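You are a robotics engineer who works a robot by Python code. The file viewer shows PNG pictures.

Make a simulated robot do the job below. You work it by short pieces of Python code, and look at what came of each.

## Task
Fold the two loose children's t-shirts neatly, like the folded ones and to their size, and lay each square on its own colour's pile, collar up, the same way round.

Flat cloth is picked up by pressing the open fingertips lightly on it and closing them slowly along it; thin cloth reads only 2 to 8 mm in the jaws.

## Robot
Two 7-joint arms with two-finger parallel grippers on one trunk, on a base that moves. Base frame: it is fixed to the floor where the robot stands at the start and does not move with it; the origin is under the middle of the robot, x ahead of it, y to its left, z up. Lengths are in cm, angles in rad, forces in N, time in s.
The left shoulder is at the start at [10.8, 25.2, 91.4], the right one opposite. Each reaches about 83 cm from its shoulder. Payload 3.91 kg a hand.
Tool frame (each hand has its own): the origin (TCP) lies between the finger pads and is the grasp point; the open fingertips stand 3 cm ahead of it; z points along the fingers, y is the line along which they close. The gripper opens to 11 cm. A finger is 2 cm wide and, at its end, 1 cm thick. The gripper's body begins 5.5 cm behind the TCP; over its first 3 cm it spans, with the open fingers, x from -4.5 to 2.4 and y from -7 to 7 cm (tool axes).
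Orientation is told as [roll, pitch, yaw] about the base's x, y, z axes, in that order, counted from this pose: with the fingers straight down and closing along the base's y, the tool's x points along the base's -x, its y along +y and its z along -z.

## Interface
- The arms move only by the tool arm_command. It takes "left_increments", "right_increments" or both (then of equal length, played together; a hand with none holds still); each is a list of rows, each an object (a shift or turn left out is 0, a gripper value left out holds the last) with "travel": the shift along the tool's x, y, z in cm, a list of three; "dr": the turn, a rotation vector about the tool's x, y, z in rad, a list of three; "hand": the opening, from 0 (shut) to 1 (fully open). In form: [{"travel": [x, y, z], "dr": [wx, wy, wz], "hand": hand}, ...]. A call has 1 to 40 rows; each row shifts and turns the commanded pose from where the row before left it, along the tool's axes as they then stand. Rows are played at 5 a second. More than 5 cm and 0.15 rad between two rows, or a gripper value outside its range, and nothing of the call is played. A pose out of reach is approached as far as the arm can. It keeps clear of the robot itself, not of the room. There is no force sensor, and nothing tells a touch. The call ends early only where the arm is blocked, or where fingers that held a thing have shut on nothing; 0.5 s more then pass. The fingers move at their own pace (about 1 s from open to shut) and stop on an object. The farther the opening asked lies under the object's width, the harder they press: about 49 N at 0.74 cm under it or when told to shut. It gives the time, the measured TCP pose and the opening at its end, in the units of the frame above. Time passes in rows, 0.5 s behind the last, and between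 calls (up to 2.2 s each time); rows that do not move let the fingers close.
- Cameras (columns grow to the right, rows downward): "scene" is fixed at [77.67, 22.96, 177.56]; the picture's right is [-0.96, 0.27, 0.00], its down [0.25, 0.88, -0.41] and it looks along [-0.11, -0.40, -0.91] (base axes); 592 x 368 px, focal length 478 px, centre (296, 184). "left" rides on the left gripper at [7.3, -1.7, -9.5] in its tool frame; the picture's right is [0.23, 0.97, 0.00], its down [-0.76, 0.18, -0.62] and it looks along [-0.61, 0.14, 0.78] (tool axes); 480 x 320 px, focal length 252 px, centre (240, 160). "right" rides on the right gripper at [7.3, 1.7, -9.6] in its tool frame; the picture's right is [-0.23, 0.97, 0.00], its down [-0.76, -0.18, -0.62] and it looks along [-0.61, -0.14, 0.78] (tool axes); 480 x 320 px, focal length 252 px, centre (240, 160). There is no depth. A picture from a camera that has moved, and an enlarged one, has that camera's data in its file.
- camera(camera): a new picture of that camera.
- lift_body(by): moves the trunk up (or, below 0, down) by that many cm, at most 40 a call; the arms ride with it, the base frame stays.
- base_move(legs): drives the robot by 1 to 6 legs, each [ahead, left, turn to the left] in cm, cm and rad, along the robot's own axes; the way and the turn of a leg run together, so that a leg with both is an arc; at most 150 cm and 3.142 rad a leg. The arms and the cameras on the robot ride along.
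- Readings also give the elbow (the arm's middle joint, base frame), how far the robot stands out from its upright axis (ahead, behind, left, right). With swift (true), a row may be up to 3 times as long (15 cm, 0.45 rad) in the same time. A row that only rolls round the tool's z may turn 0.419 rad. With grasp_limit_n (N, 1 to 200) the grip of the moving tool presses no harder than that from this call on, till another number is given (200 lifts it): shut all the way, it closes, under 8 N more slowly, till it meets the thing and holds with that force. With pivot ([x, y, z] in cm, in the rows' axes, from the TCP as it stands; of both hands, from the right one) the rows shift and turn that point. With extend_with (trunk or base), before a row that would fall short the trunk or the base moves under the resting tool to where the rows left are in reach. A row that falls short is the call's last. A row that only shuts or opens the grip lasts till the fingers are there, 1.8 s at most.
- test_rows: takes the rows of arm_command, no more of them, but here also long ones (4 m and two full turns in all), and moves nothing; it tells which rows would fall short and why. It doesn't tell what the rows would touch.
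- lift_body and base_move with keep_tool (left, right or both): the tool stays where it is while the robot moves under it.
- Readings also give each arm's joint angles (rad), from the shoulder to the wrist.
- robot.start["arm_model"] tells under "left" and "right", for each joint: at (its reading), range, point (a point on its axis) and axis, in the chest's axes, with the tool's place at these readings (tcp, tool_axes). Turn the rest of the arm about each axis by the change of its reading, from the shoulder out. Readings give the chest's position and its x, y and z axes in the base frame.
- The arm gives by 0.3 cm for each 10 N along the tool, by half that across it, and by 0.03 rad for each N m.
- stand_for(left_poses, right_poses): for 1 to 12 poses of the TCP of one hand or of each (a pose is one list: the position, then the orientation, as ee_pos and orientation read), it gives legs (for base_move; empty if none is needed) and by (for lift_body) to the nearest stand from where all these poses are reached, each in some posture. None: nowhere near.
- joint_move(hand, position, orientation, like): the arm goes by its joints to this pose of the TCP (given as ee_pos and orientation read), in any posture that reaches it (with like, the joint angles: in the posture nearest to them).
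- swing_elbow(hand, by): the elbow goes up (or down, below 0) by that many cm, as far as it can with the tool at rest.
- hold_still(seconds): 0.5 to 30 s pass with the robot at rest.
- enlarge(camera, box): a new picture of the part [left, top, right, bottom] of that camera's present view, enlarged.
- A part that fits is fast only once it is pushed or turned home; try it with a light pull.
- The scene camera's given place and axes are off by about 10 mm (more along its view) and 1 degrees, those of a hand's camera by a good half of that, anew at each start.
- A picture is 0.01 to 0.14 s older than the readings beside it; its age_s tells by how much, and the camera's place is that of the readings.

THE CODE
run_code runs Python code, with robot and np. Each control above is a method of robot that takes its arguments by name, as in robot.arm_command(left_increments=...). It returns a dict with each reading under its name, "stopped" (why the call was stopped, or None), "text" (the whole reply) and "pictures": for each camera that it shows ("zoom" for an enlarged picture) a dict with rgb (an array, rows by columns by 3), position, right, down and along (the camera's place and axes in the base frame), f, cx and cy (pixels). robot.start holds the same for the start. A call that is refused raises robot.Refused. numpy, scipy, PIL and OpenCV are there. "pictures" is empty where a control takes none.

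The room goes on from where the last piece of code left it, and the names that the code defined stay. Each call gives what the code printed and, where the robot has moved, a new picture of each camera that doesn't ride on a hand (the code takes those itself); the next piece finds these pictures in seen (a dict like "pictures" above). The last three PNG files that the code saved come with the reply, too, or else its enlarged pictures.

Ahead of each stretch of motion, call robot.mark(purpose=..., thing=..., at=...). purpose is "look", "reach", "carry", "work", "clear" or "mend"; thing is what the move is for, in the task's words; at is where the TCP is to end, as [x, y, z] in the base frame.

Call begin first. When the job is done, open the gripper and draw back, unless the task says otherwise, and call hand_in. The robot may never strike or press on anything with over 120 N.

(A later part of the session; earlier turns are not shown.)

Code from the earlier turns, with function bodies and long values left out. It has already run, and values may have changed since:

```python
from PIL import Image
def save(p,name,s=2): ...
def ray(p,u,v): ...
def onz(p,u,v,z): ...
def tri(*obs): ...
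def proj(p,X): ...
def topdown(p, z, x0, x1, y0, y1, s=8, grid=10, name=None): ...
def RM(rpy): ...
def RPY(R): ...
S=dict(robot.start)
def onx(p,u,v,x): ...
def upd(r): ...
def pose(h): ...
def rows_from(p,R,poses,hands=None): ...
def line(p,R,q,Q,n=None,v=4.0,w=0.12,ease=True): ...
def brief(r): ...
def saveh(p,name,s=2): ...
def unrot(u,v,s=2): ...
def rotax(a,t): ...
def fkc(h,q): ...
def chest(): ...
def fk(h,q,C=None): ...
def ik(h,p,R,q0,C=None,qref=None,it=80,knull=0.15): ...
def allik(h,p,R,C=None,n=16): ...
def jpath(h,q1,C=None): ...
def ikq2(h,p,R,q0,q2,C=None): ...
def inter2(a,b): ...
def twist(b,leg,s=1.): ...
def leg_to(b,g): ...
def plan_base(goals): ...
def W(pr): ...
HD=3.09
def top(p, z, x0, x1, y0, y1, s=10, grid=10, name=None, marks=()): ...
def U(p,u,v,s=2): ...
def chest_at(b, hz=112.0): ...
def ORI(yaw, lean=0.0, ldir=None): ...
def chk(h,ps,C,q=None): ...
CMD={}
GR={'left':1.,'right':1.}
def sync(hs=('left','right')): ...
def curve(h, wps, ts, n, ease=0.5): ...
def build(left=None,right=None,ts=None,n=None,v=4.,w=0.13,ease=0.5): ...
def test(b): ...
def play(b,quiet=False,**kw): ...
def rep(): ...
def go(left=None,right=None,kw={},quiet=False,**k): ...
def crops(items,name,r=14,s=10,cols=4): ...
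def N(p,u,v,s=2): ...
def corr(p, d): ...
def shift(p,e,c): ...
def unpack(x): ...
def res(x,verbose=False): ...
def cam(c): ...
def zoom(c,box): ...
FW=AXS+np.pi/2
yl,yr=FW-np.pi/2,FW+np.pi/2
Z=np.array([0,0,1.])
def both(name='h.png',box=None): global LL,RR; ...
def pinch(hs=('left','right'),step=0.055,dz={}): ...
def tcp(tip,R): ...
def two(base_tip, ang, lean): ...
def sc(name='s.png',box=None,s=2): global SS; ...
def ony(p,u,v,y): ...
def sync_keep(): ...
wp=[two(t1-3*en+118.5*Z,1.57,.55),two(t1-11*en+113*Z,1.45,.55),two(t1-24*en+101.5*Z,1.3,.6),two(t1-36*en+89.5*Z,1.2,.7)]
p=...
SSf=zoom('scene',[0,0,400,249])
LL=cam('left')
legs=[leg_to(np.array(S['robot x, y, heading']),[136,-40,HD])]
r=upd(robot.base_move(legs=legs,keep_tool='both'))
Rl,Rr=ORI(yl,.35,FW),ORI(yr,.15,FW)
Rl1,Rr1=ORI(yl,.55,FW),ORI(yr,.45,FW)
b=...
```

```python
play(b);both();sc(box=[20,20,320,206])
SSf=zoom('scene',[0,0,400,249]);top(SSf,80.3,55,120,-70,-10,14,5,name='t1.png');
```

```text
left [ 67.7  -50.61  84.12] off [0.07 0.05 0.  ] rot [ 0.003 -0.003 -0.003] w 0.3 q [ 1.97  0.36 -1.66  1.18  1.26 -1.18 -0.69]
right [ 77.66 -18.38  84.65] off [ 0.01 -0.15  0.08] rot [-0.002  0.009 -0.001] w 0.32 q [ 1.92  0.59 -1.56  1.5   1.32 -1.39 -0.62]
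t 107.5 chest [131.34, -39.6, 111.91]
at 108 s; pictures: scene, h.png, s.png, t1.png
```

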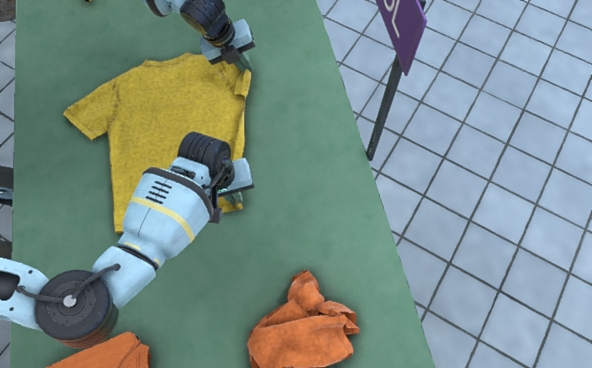

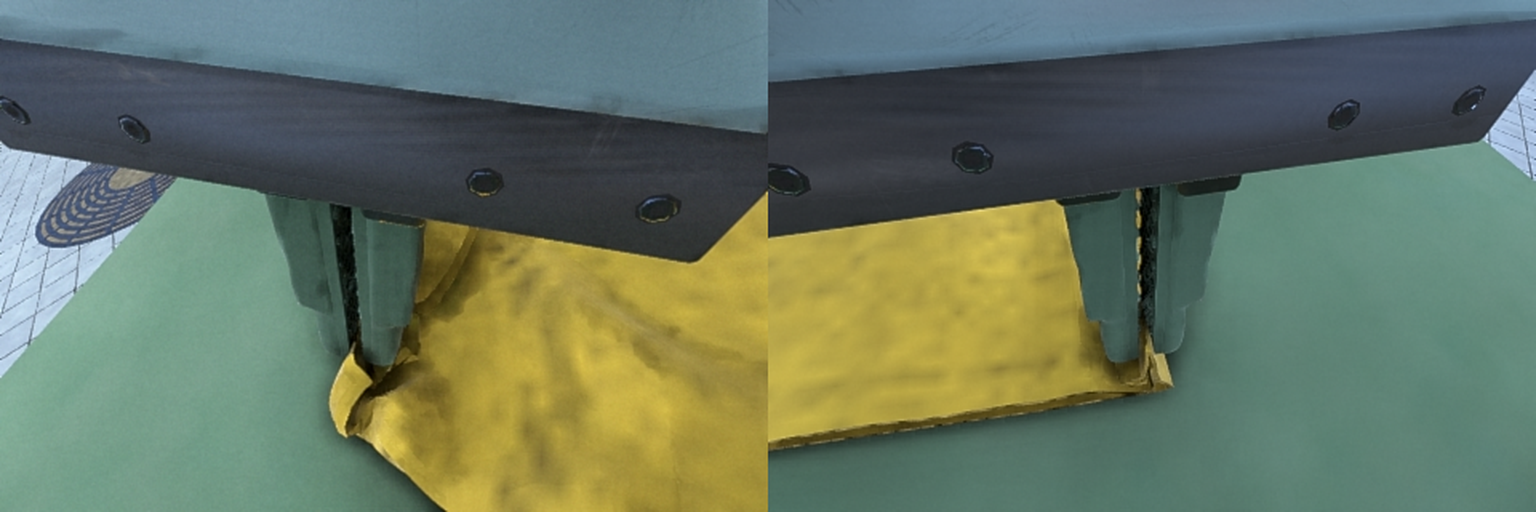

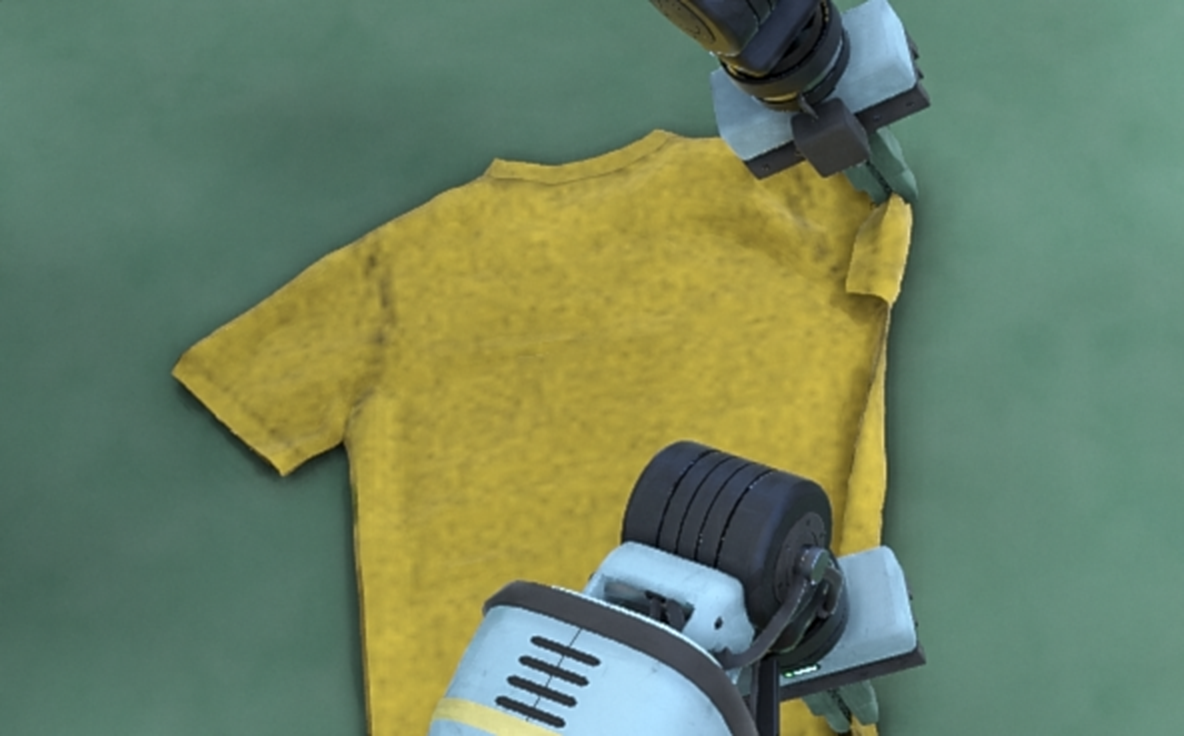

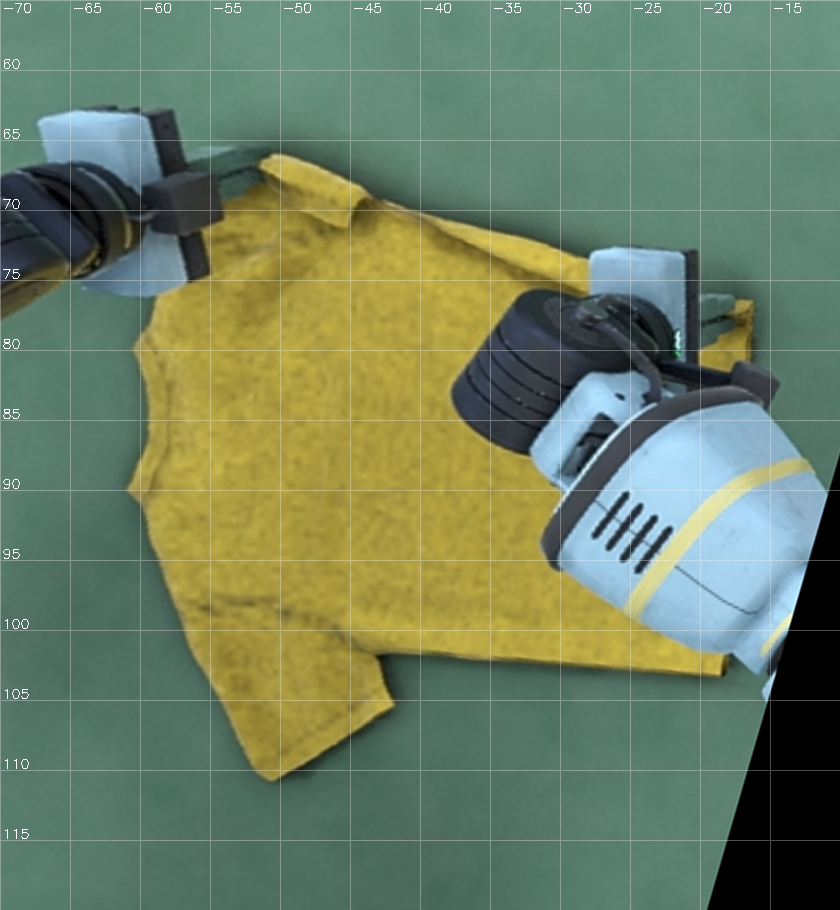

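```python
AXS=np.deg2rad(86.8);FW=AXS+np.pi/2;yl,yr=FW-np.pi/2,FW+np.pi/2
ea=np.array([np.cos(AXS),np.sin(AXS),0]);en=np.array([np.sin(AXS),-np.cos(AXS),0])
O=np.array([84.45,-60.7,0])   # collar end of the centre line
def sp(lat,ax,z): return O+lat*en+ax*ea+z*Z
def TW(tip,R,g=None): return (tcp(tip,R),R,g)
Lw=[TW(sp(-13.5,10.3,87),ORI(yl,.3,FW)),TW(sp(-8,10.8,89.8),ORI(yl,.22,FW)),TW(sp(-2,11,86),ORI(yl,.1,FW)),TW(sp(1.7,11,81.0),ORI(yl))]
Rw=[TW(sp(-9.2,42,83),ORI(yr,.13,FW)),TW(sp(-8.3,42,83.8),ORI(yr,.1,FW)),TW(sp(-7.2,42,83),ORI(yr,.05,FW)),TW(sp(-6.5,42,81.6),ORI(yr))]
print([w[0].round(1) for w in Lw],[w[0].round(1) for w in Rw])
robot.mark(purpose='work',thing='the yellow t-shirt: fold the far side in',at=Lw[-1][0].tolist())
go(Lw,Rw,v=2.5);both();sc(box=[20,20,320,206])
SSf=zoom('scene',[0,0,400,249]);top(SSf,80.5,55,120,-70,-10,14,5,name='t1.png');
```

```text
[array([ 72.4, -49.7,  89.9]), array([ 77.7, -49.5,  92.7]), array([ 83.4, -49.6,  89. ]), array([ 86.8, -49.8,  84. ])] [array([ 78. , -18.3,  86. ]), array([ 78.8, -18.3,  86.8]), array([ 79.8, -18.4,  86. ]), array([ 80.3, -18.4,  84.6])]
14 rows: every row is in reach
left [ 86.87 -49.79  83.92] off [ 0.11  0.02 -0.08] rot [-0.004  0.     0.   ] w 0.3 q [ 1.98  0.55 -1.69  1.79  1.45 -1.43 -0.33]
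right [ 80.41 -18.42  84.51] off [ 0.11 -0.02 -0.09] rot [0.    0.002 0.002] w 0.3 q [ 1.93  0.58 -1.57  1.49  1.45 -1.48 -0.65]
t 111.6 chest [131.33, -39.6, 111.96]
at 112 s; pictures: scene, h.png, s.png, t1.png
```

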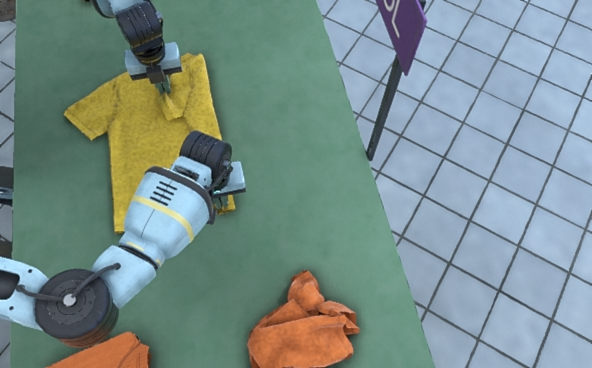

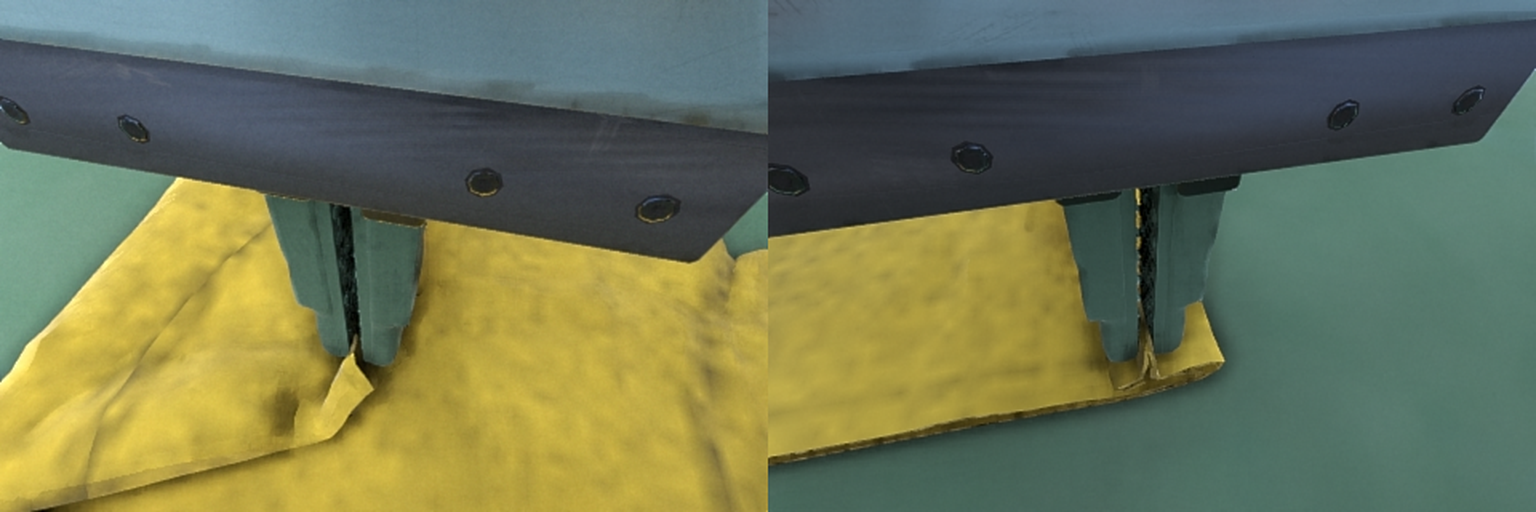

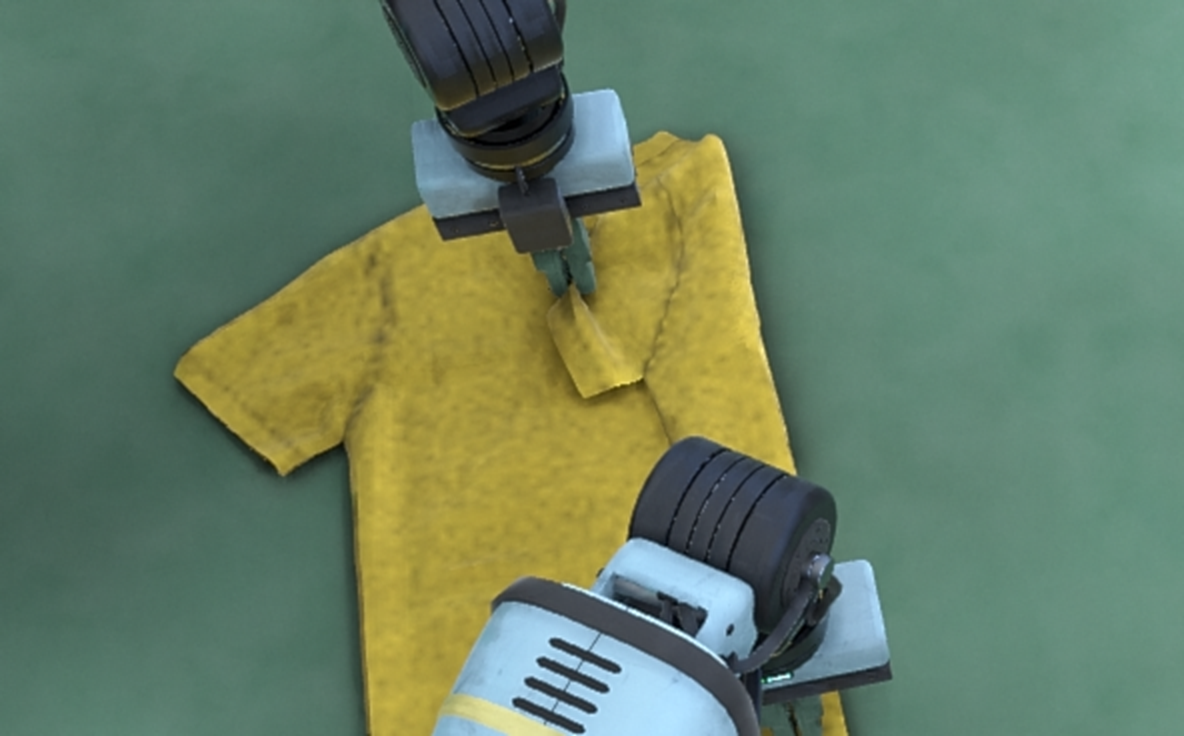

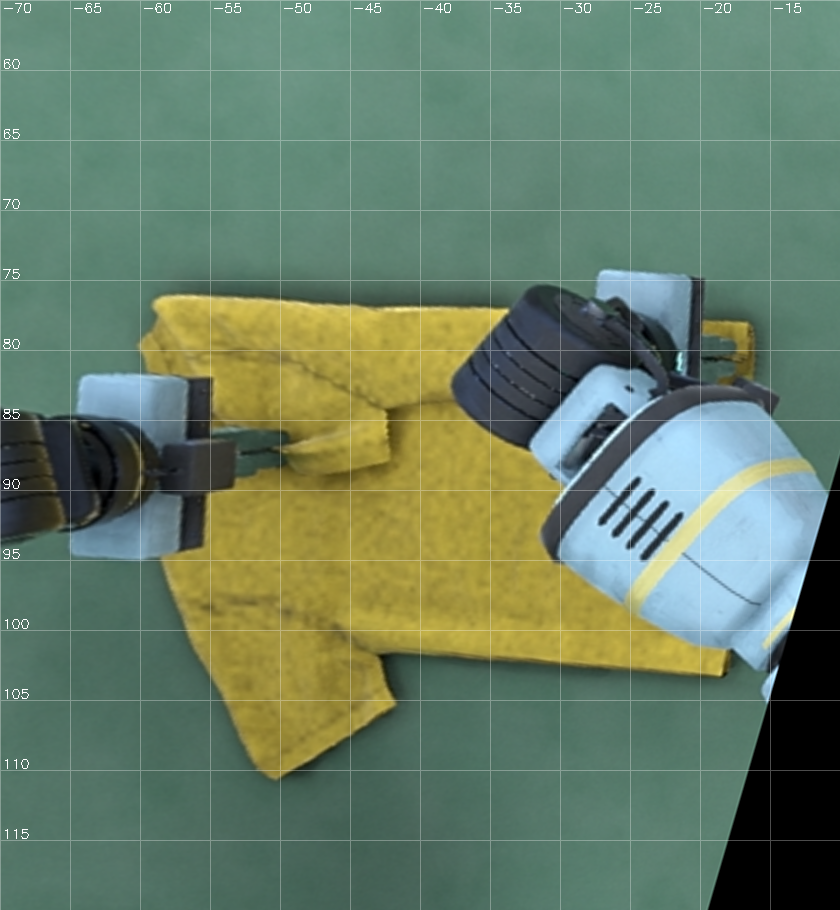

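```python
pl,pr=CMD['left'][0],CMD['right'][0]
robot.mark(purpose='clear',thing='the yellow t-shirt: let go of the far side',at=(pl+2.3*en).tolist())
go([(pl-.55*Z,ORI(yl),0),(pl-.55*Z+2.3*en,ORI(yl),.46)],[(pr-.55*Z,ORI(yr),0),(pr-.55*Z+2.3*en,ORI(yr),.46)],ts=[2/7,1],n=7,ease=0)
both(box=[100,0,400,200])
```

```text
7 rows: every row is in reach
left [ 89.17 -49.94  83.45] off [0.11 0.   0.  ] rot [-0.004 -0.002  0.   ] w 5.11 q [ 1.97  0.58 -1.7   1.87  1.43 -1.43 -0.26]
right [ 82.58 -18.6   84.12] off [-0.02 -0.07  0.07] rot [-0.002  0.01   0.002] w 5.07 q [ 1.91  0.63 -1.57  1.6   1.43 -1.47 -0.59]
t 114.2 chest [131.34, -39.62, 111.96]
at 115 s; pictures: scene, h.png
```

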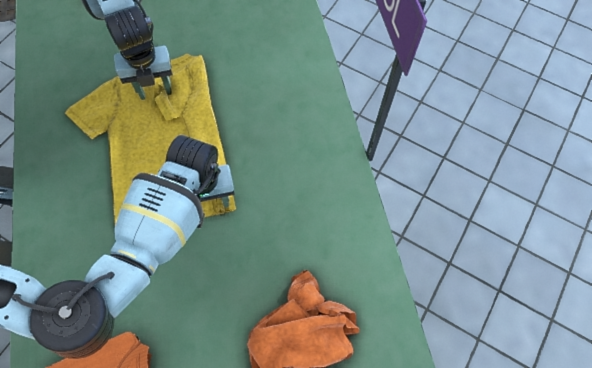

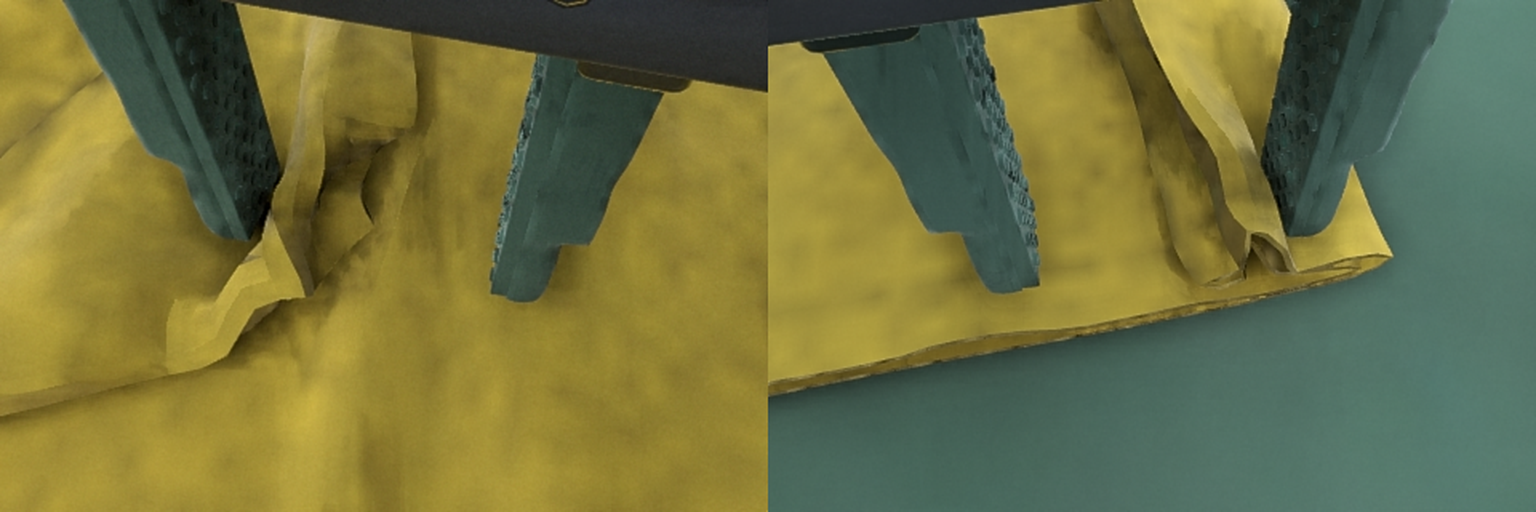

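```python
pl,pr=CMD['left'][0],CMD['right'][0]
robot.mark(purpose='work',thing='the yellow t-shirt: smooth the folded side',at=(pl+7*en).tolist())
go([(pl+.2*Z+1*en,ORI(yl)),(pl+.2*Z+6*en,ORI(yl)),(pl+5*Z+11*en,ORI(yl))],[(pr+.3*Z+1*en,ORI(yr)),(pr+.3*Z+5.5*en,ORI(yr)),(pr+5*Z+11*en,ORI(yr))],ts=[.15,.7,1],n=10,ease=0.2)
both();sc(box=[20,20,320,206])
```

```text
10 rows: every row is in reach
left [100.12 -50.62  88.4 ] off [ 0.08 -0.07 -0.05] rot [-0.    -0.002  0.002] w 5.11 q [ 2.05  0.66 -1.67  2.3   1.48 -1.5   0.07]
right [ 93.71 -19.16  88.96] off [ 0.13 -0.01 -0.09] rot [0.    0.005 0.004] w 5.05 q [ 1.97  0.81 -1.54  2.09  1.48 -1.57 -0.29]
t 117.2 chest [131.25, -39.62, 111.85]
at 117 s; pictures: scene, h.png, s.png
```

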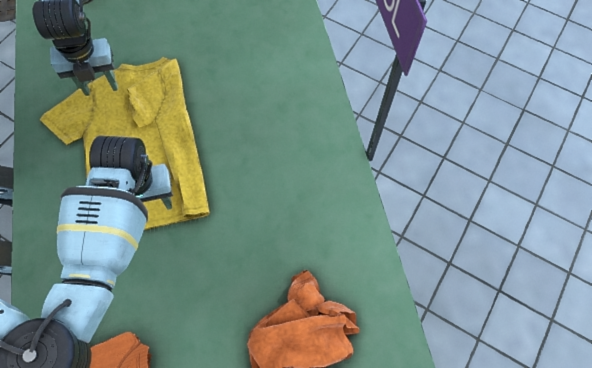

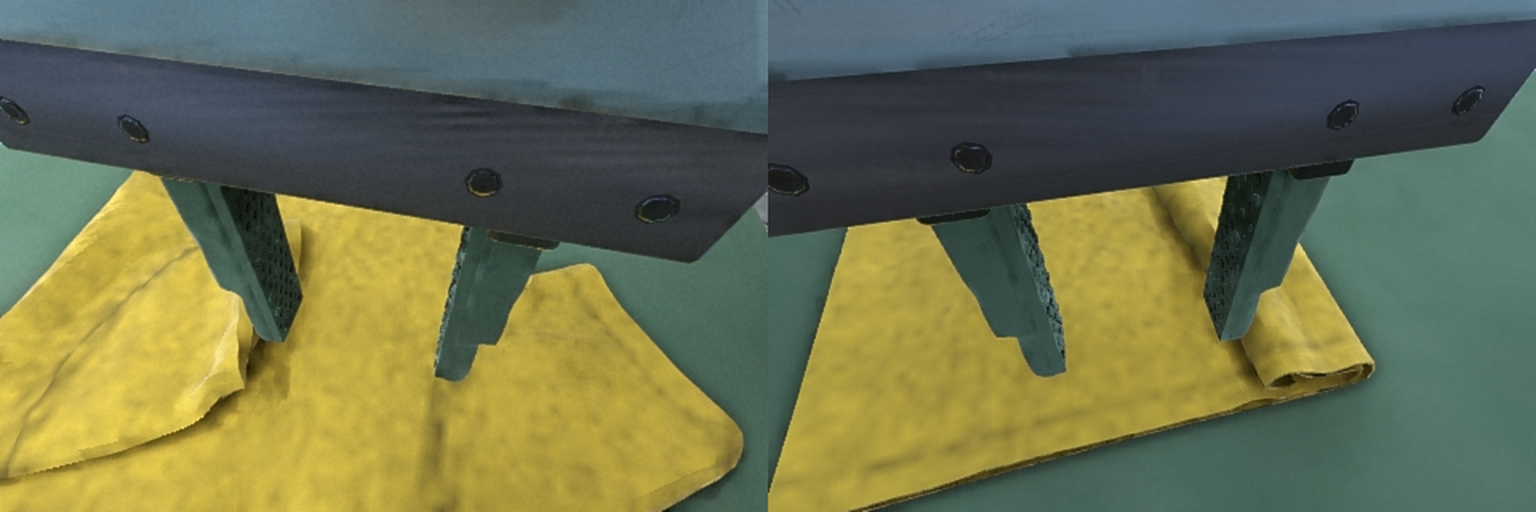

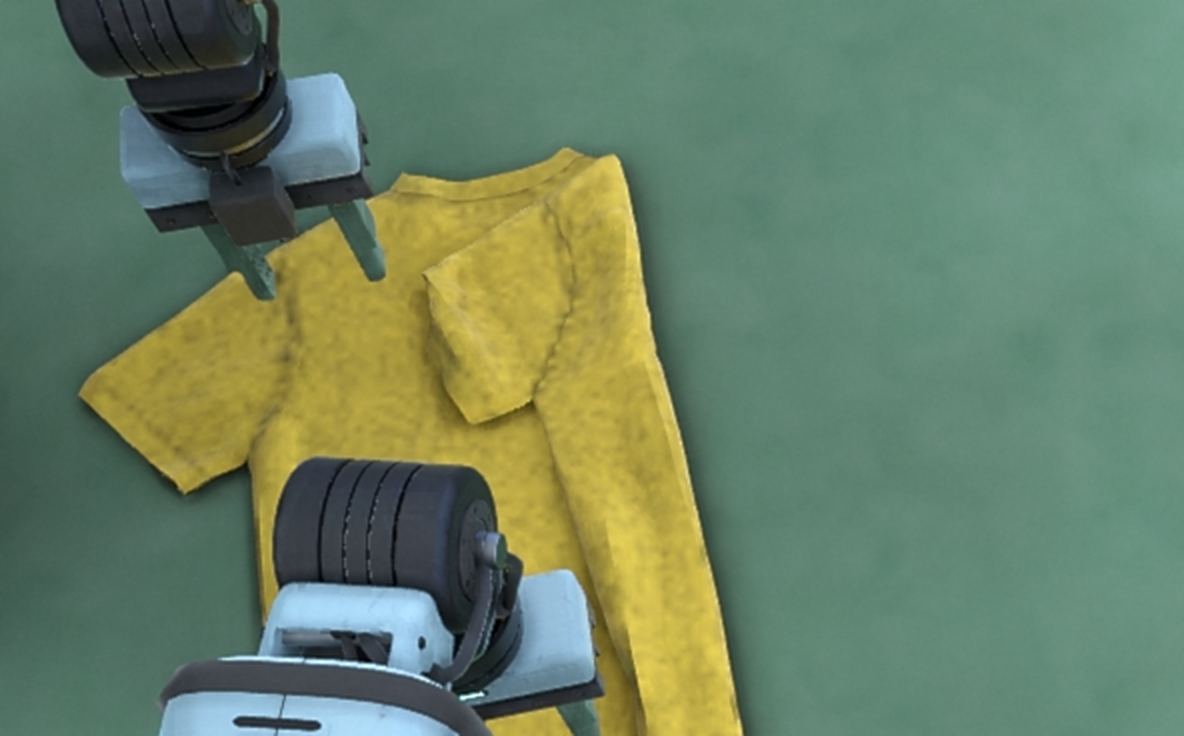

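```python
robot.mark(purpose='reach',thing='the yellow t-shirt: near sleeve and hem corner',at=[112,-51,88.4])
r=upd(robot.base_move(legs=[[-12,0,0]]));sync();brief(r)
both()
SSf=zoom('scene',[0,20,300,206]);SSg=cam('scene')
a=top(SSg,80.5,75,122,-66,-10,14,5);b=top(SSf,80.5,75,122,-66,-10,14,5);Image.fromarray(np.hstack([a,b])).save('t1.png')
a=top(LL,80.4,92,122,-65,-35,22,5);b=top(RR,80.4,92,122,-40,-10,22,5)
Image.fromarray(np.hstack([a,b])).save('t2.png')
```

```text
t 119.0 stopped None
  left [111.69, -51.08, 88.39] [-0.002, 0.0, 1.513] w 5.11 q [2.053, 0.66, -1.669, 2.299, 1.48, -1.499, 0.065] elb [110.8, -81.79, 109.79]
  right [105.41, -19.59, 89.0] [-0.005, 0.0, -1.627] w 5.05 q [1.972, 0.806, -1.539, 2.089, 1.48, -1.566, -0.286] elb [118.49, 8.29, 108.31]
  base [148.38, -40.55, 3.09] chest [142.93, -40.18, 111.87] [-0.873, 0.0454, -0.4856] trunk [-37.3, 14.1] out [49.0, 30.0, 50.0, 54.0]
at 119 s; pictures: scene, h.png, t1.png, t2.png
```

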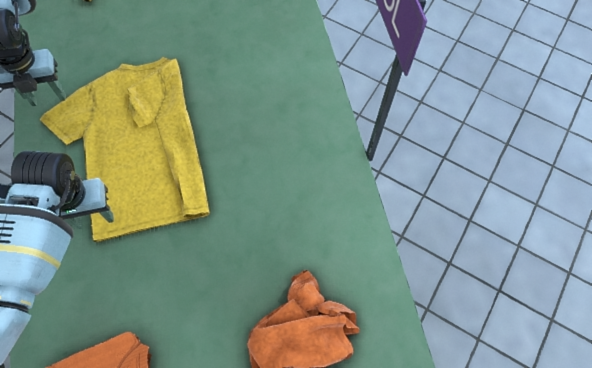

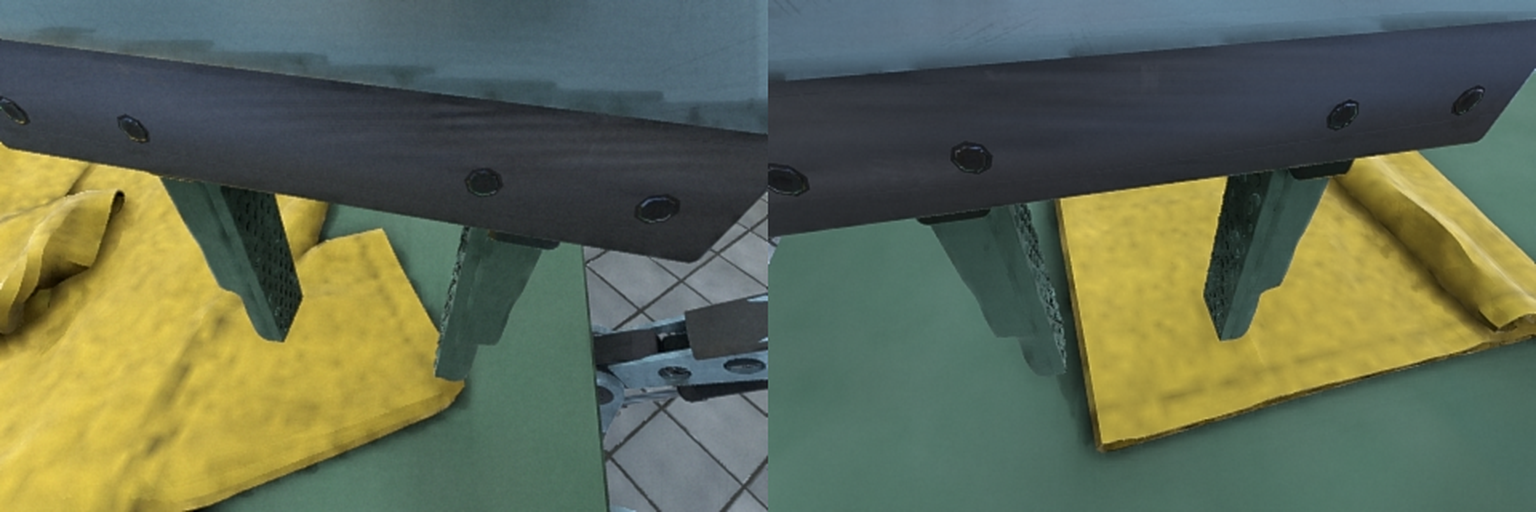

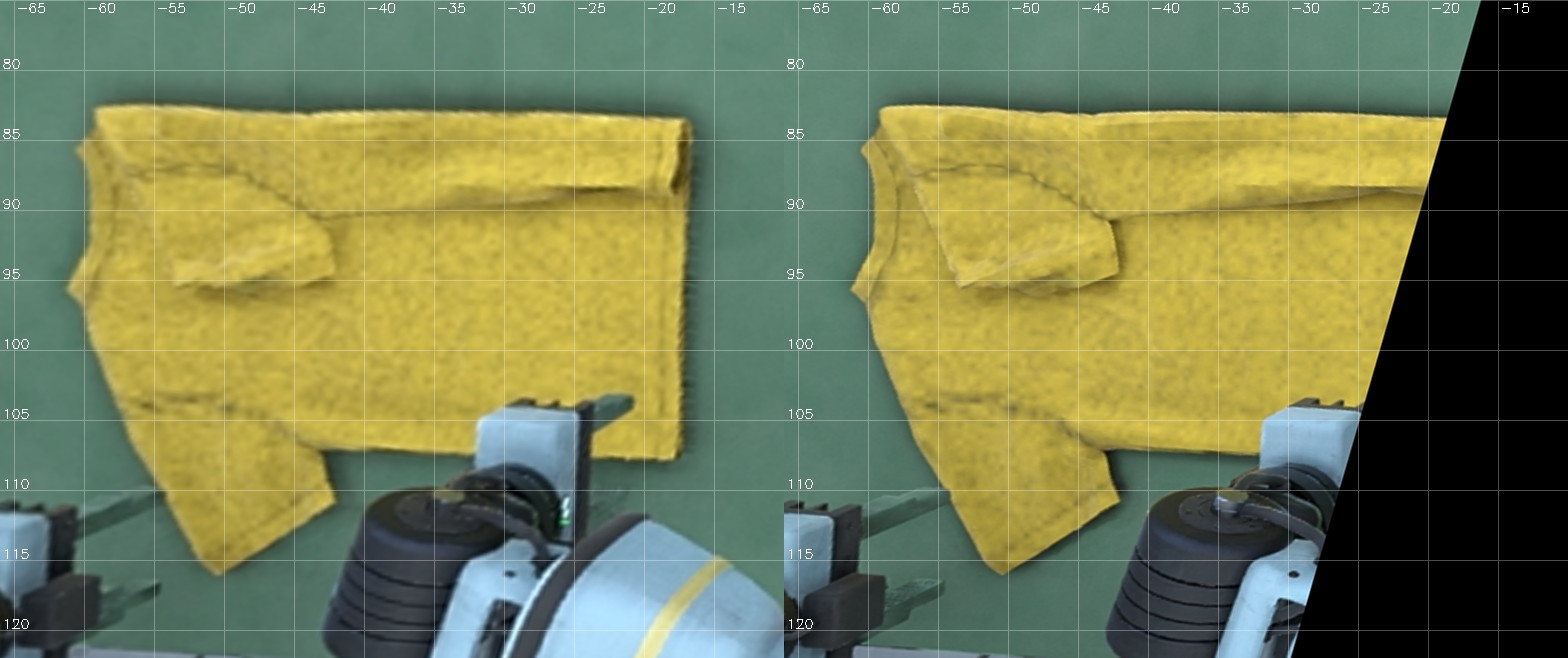

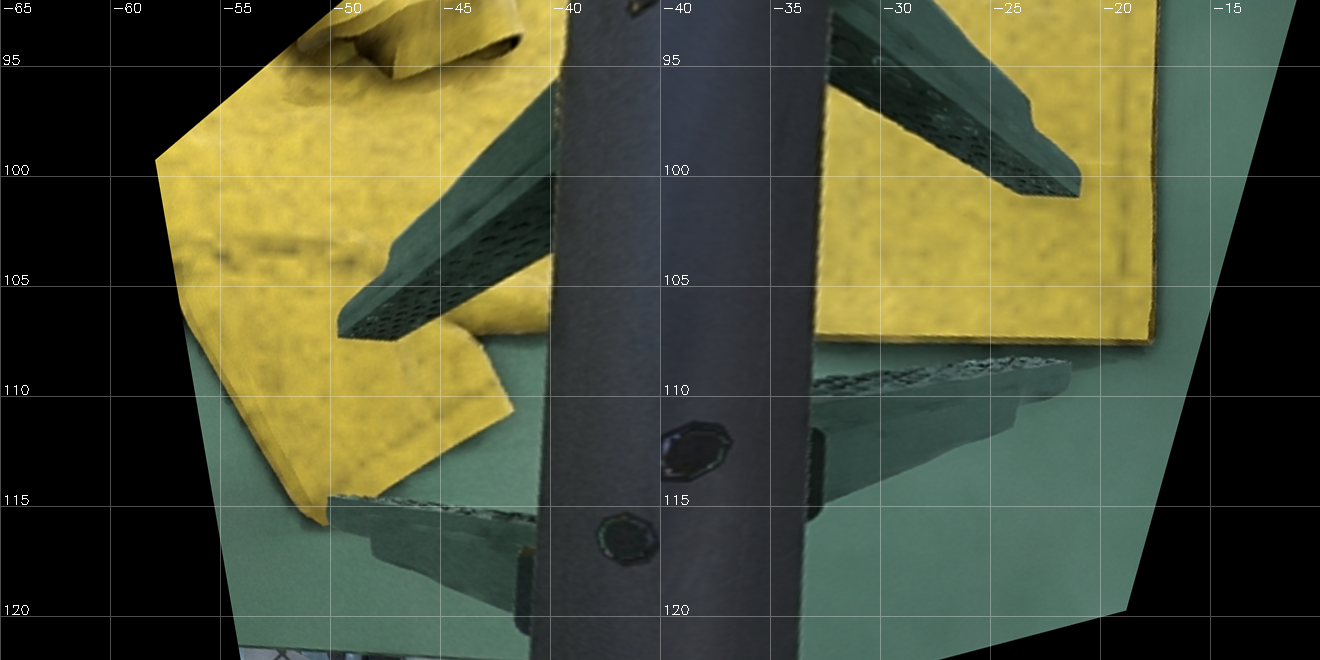

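```python
AXS=np.deg2rad(88.6);FW=AXS+np.pi/2;yl,yr=FW-np.pi/2,FW+np.pi/2
ea=np.array([np.cos(AXS),np.sin(AXS),0]);en=np.array([np.sin(AXS),-np.cos(AXS),0])
def pinch2(shift,n=9):
    # close slowly; the hand shifts so that one finger stays where it is
    kw={}
    for h,sv in shift.items():
        g0=GR[h];g=list(np.linspace(g0,0.,n+1)[1:])+[0.,0.];p,R=CMD[h]
        fr=np.clip((g0-np.array(g))/(g0-.04),0,1)
        ps=[(p+np.array(sv)*f,R) for f in fr];kw[h]=(rows_from(p,R,ps,g),ps,g)
    return play(kw)
gL=np.array([112.7,-50.0,0]);gR=np.array([105.3,-19.7,0])
robot.mark(purpose='reach',thing='the yellow t-shirt: near sleeve and hem corner',at=(gL+83*Z).tolist())
go([(gL+85*Z,ORI(yl),.37),(gL+82.9*Z,ORI(yl))],[(gR+85.5*Z,ORI(yr),.335),(gR+83.55*Z,ORI(yr))],ts=[.5,1],n=7)
both(box=[100,0,400,200])
```

```text
7 rows: every row is in reach
left [112.74 -50.    83.1 ] off [0.04 0.   0.2 ] rot [-0.002  0.003 -0.002] w 3.91 q [ 1.94  0.61 -1.74  2.28  1.32 -1.46  0.14]
right [105.26 -19.74  83.82] off [-0.04 -0.04  0.27] rot [ 0.002  0.007 -0.004] w 3.67 q [ 1.88  0.79 -1.59  2.05  1.36 -1.49 -0.32]
t 120.9 chest [142.97, -40.18, 111.88]
at 121 s; pictures: scene, h.png
```

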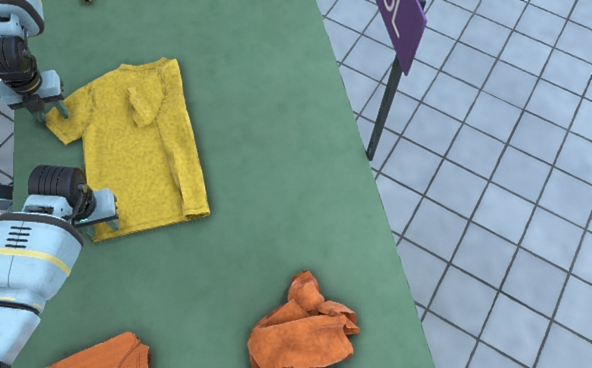

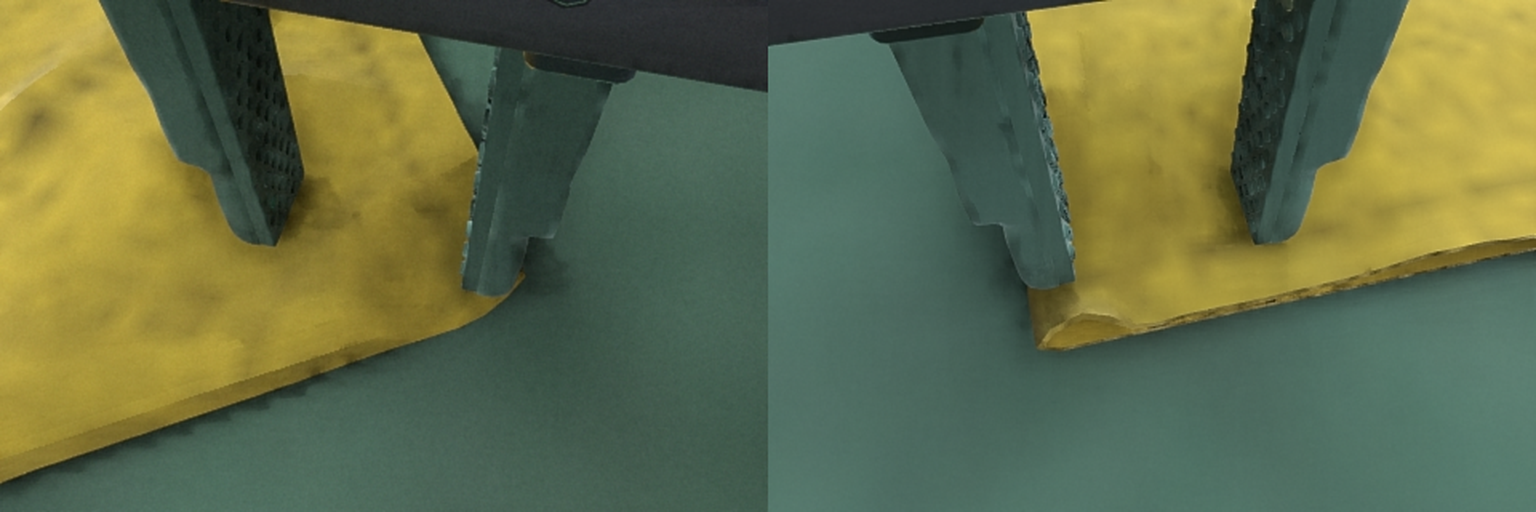

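```python
print(GR,S['clock'],S['left_gripper_width'],S['right_gripper_width'])
if GR['left']>0.2:
    robot.mark(purpose='work',thing='the yellow t-shirt: pinch near sleeve and hem corner',at=(gL-1.8*en+83*Z).tolist())
    pinch2({'left':-1.8*en,'right':-1.65*en})
both(box=[100,0,400,200])
```

```text
{'left': 0.37, 'right': 0.335} 120.9 3.91 3.67
left [110.99 -49.92  83.12] off [0.09 0.04 0.22] rot [ 0.  0. -0.] w 0.3 q [ 1.94  0.61 -1.73  2.22  1.34 -1.45  0.09]
right [103.67 -19.7   83.84] off [ 0.02 -0.04  0.29] rot [-0.003  0.007 -0.004] w 0.29 q [ 1.88  0.77 -1.58  2.    1.37 -1.49 -0.37]
t 124.1 chest [142.97, -40.19, 111.87]
at 124 s; pictures: scene, h.png
```

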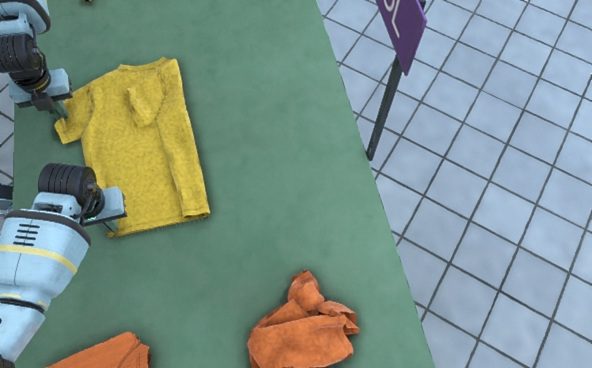

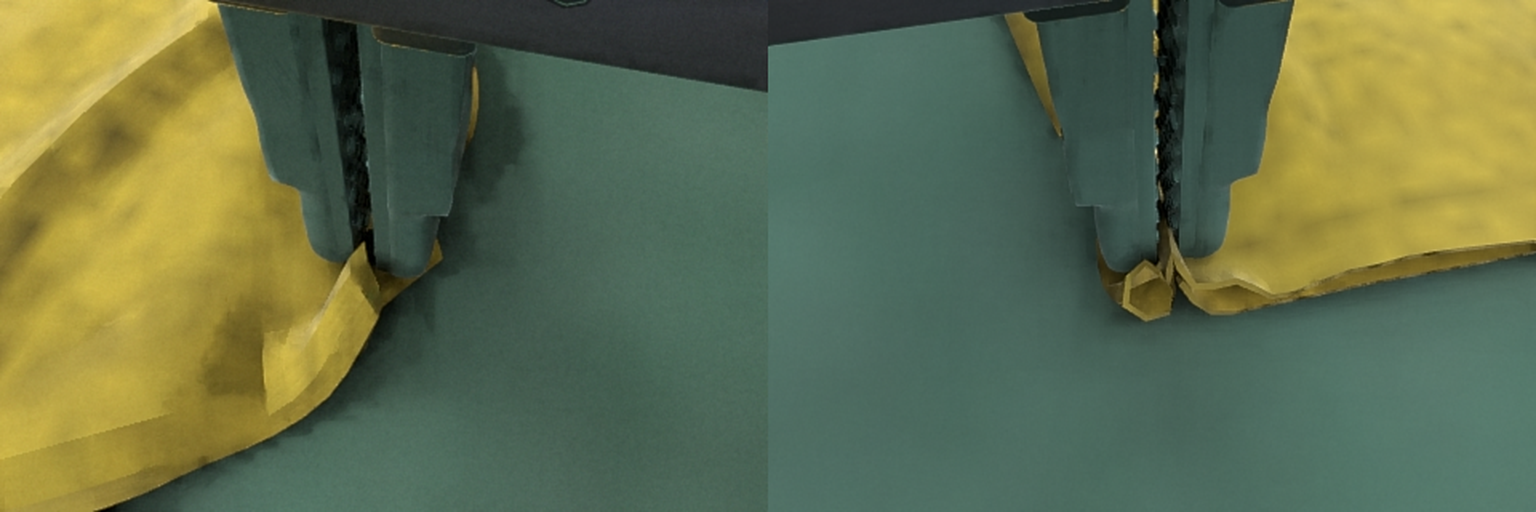

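```python
print(GR,CMD['left'][0].round(1),CMD['right'][0].round(1))
BK=FW+np.pi
def P3(x,y,z): return np.array([x,y,z],float)
if CMD['left'][0][0]>108:
    Lw=[TW(P3(106.5,-49.9,86.5),ORI(yl,.05,BK)),TW(P3(99.5,-49.8,90.3),ORI(yl,.15,BK)),TW(P3(93.3,-49.6,86.3),ORI(yl,.25,BK)),TW(P3(89.2,-49.5,81.5),ORI(yl,.3,BK))]
    Rw=[TW(P3(102.5,-19.7,83.2),ORI(yr,.1,BK)),TW(P3(100.4,-19.6,84.2),ORI(yr,.25,BK)),TW(P3(98.7,-19.6,83.3),ORI(yr,.4,BK)),TW(P3(97.7,-19.55,82.1),ORI(yr,.55,BK))]
    robot.mark(purpose='work',thing='the yellow t-shirt: fold the near side in',at=Lw[-1][0].tolist())
    go(Lw,Rw,v=2.5)
both();sc(box=[20,20,320,206])
SSf=cam('scene');top(SSf,80.7,70,115,-70,-10,15,5,name='t1.png');
```

```text
{'left': 0.0, 'right': 0.0} [110.9 -50.   82.9] [103.7 -19.7  83.6]
17 rows: every row is in reach
left [ 88.42 -49.42  84.37] off [0.11 0.06 0.  ] rot [ 0.002  0.003 -0.   ] w 0.3 q [ 1.96  0.23 -1.63  0.94  1.73 -1.66 -0.83]
right [ 96.02 -19.51  84.66] off [-0.11  0.    0.  ] rot [-0.002 -0.001 -0.001] w 0.27 q [ 1.9   0.41 -1.56  1.12  1.8  -1.87 -0.85]
t 128.5 chest [142.9, -40.17, 111.85]
at 129 s; pictures: scene, h.png, s.png, t1.png
```

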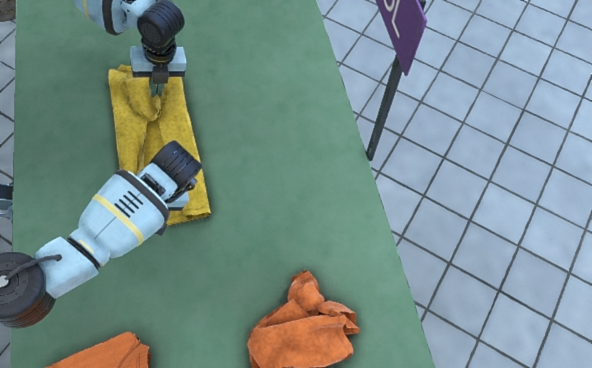

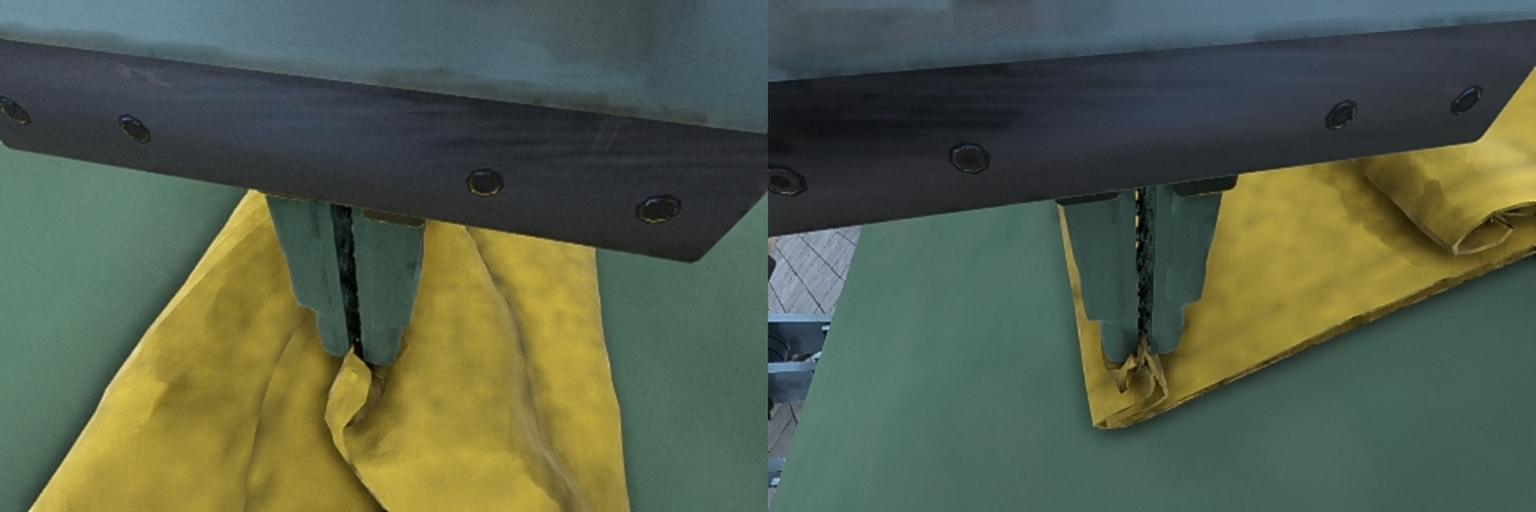

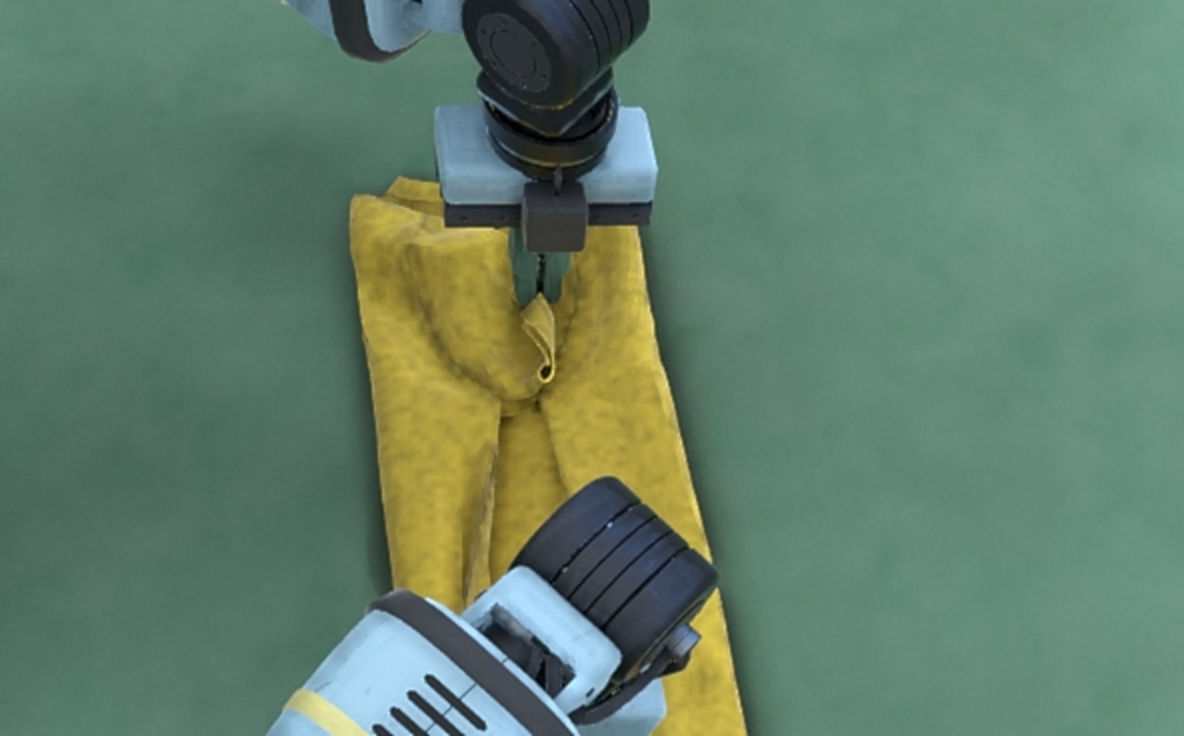

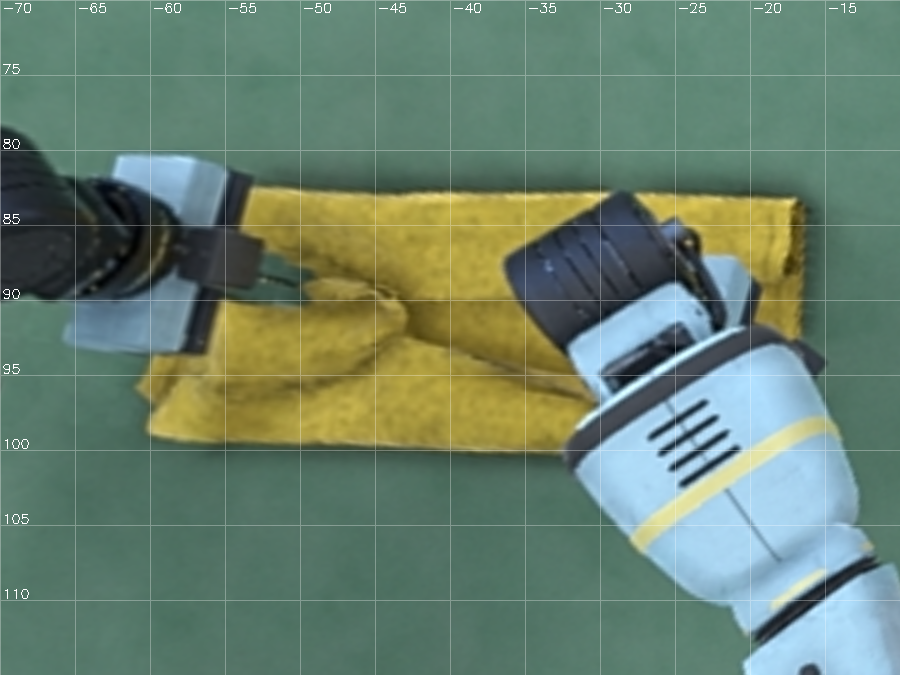

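```python
RR=cam('right');LL=cam('left')
a=top(LL,81,75,105,-62,-32,22,5);b=top(RR,80.9,78,108,-40,-10,22,5)
Image.fromarray(np.hstack([a,b])).save('t2.png')
```

```text
at 129 s; pictures: t2.png
```

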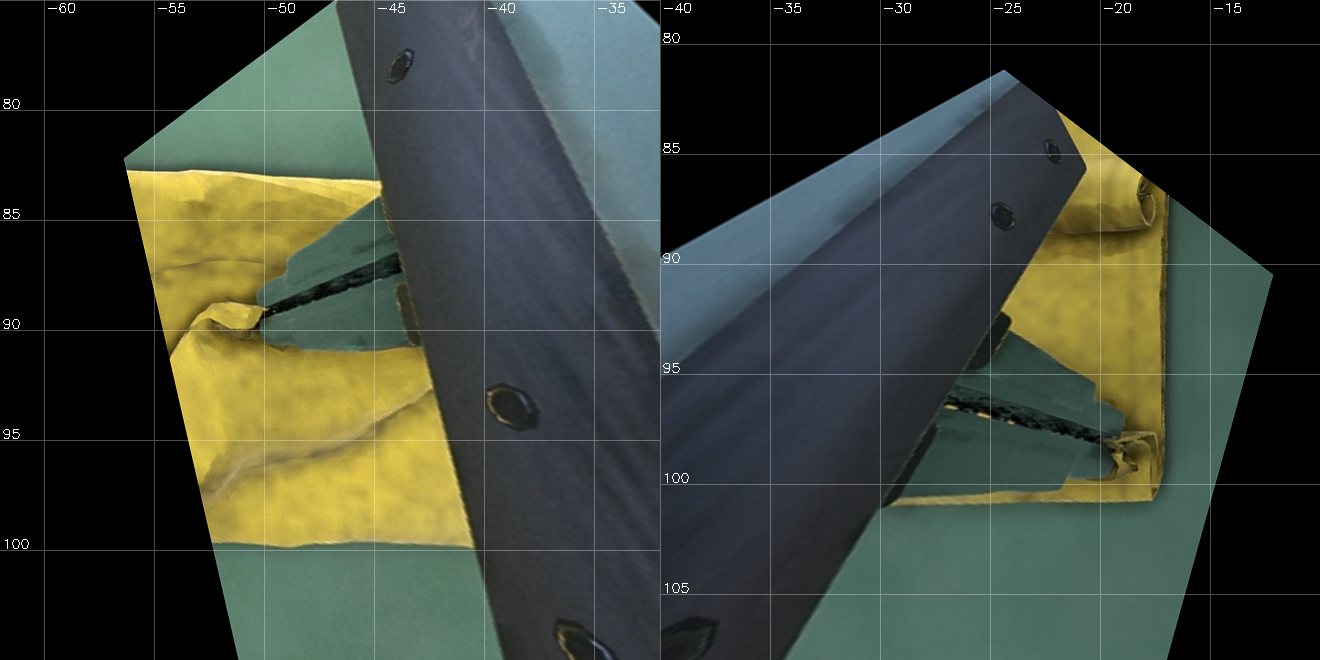

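```python
pl,Rl=CMD['left'];pr,Rr=CMD['right']
robot.mark(purpose='clear',thing='the yellow t-shirt: let go of the near side',at=(pl-4*en+9*Z).tolist())
go([(pl+.3*Z,Rl,.2),(pl+.7*Z-4*en,Rl,.2),(pl+10*Z-3*en,ORI(yl),.3)],[(pr+.15*Z-.3*en,Rr,.2),(pr+.15*Z-4*en,Rr,.2),(pr+10*Z-3*en,ORI(yr),.3)],ts=[3/14,8/14,1],n=14,ease=0)
both(box=[60,0,420,240]);sc(box=[70,40,270,165])
```

```text
14 rows: every row is in reach
left [ 85.37 -49.41  94.36] off [ 0.06 -0.   -0.01] rot [ 0.002  0.003 -0.001] w 3.31 q [ 2.14  0.33 -1.6   1.17  1.63 -1.58 -0.71]
right [ 92.95 -19.45  94.66] off [-0.18 -0.01  0.  ] rot [-0.     0.    -0.004] w 3.15 q [ 2.09  0.6  -1.5   1.56  1.58 -1.65 -0.63]
t 131.8 chest [142.9, -40.18, 111.86]
at 132 s; pictures: scene, h.png, s.png
```

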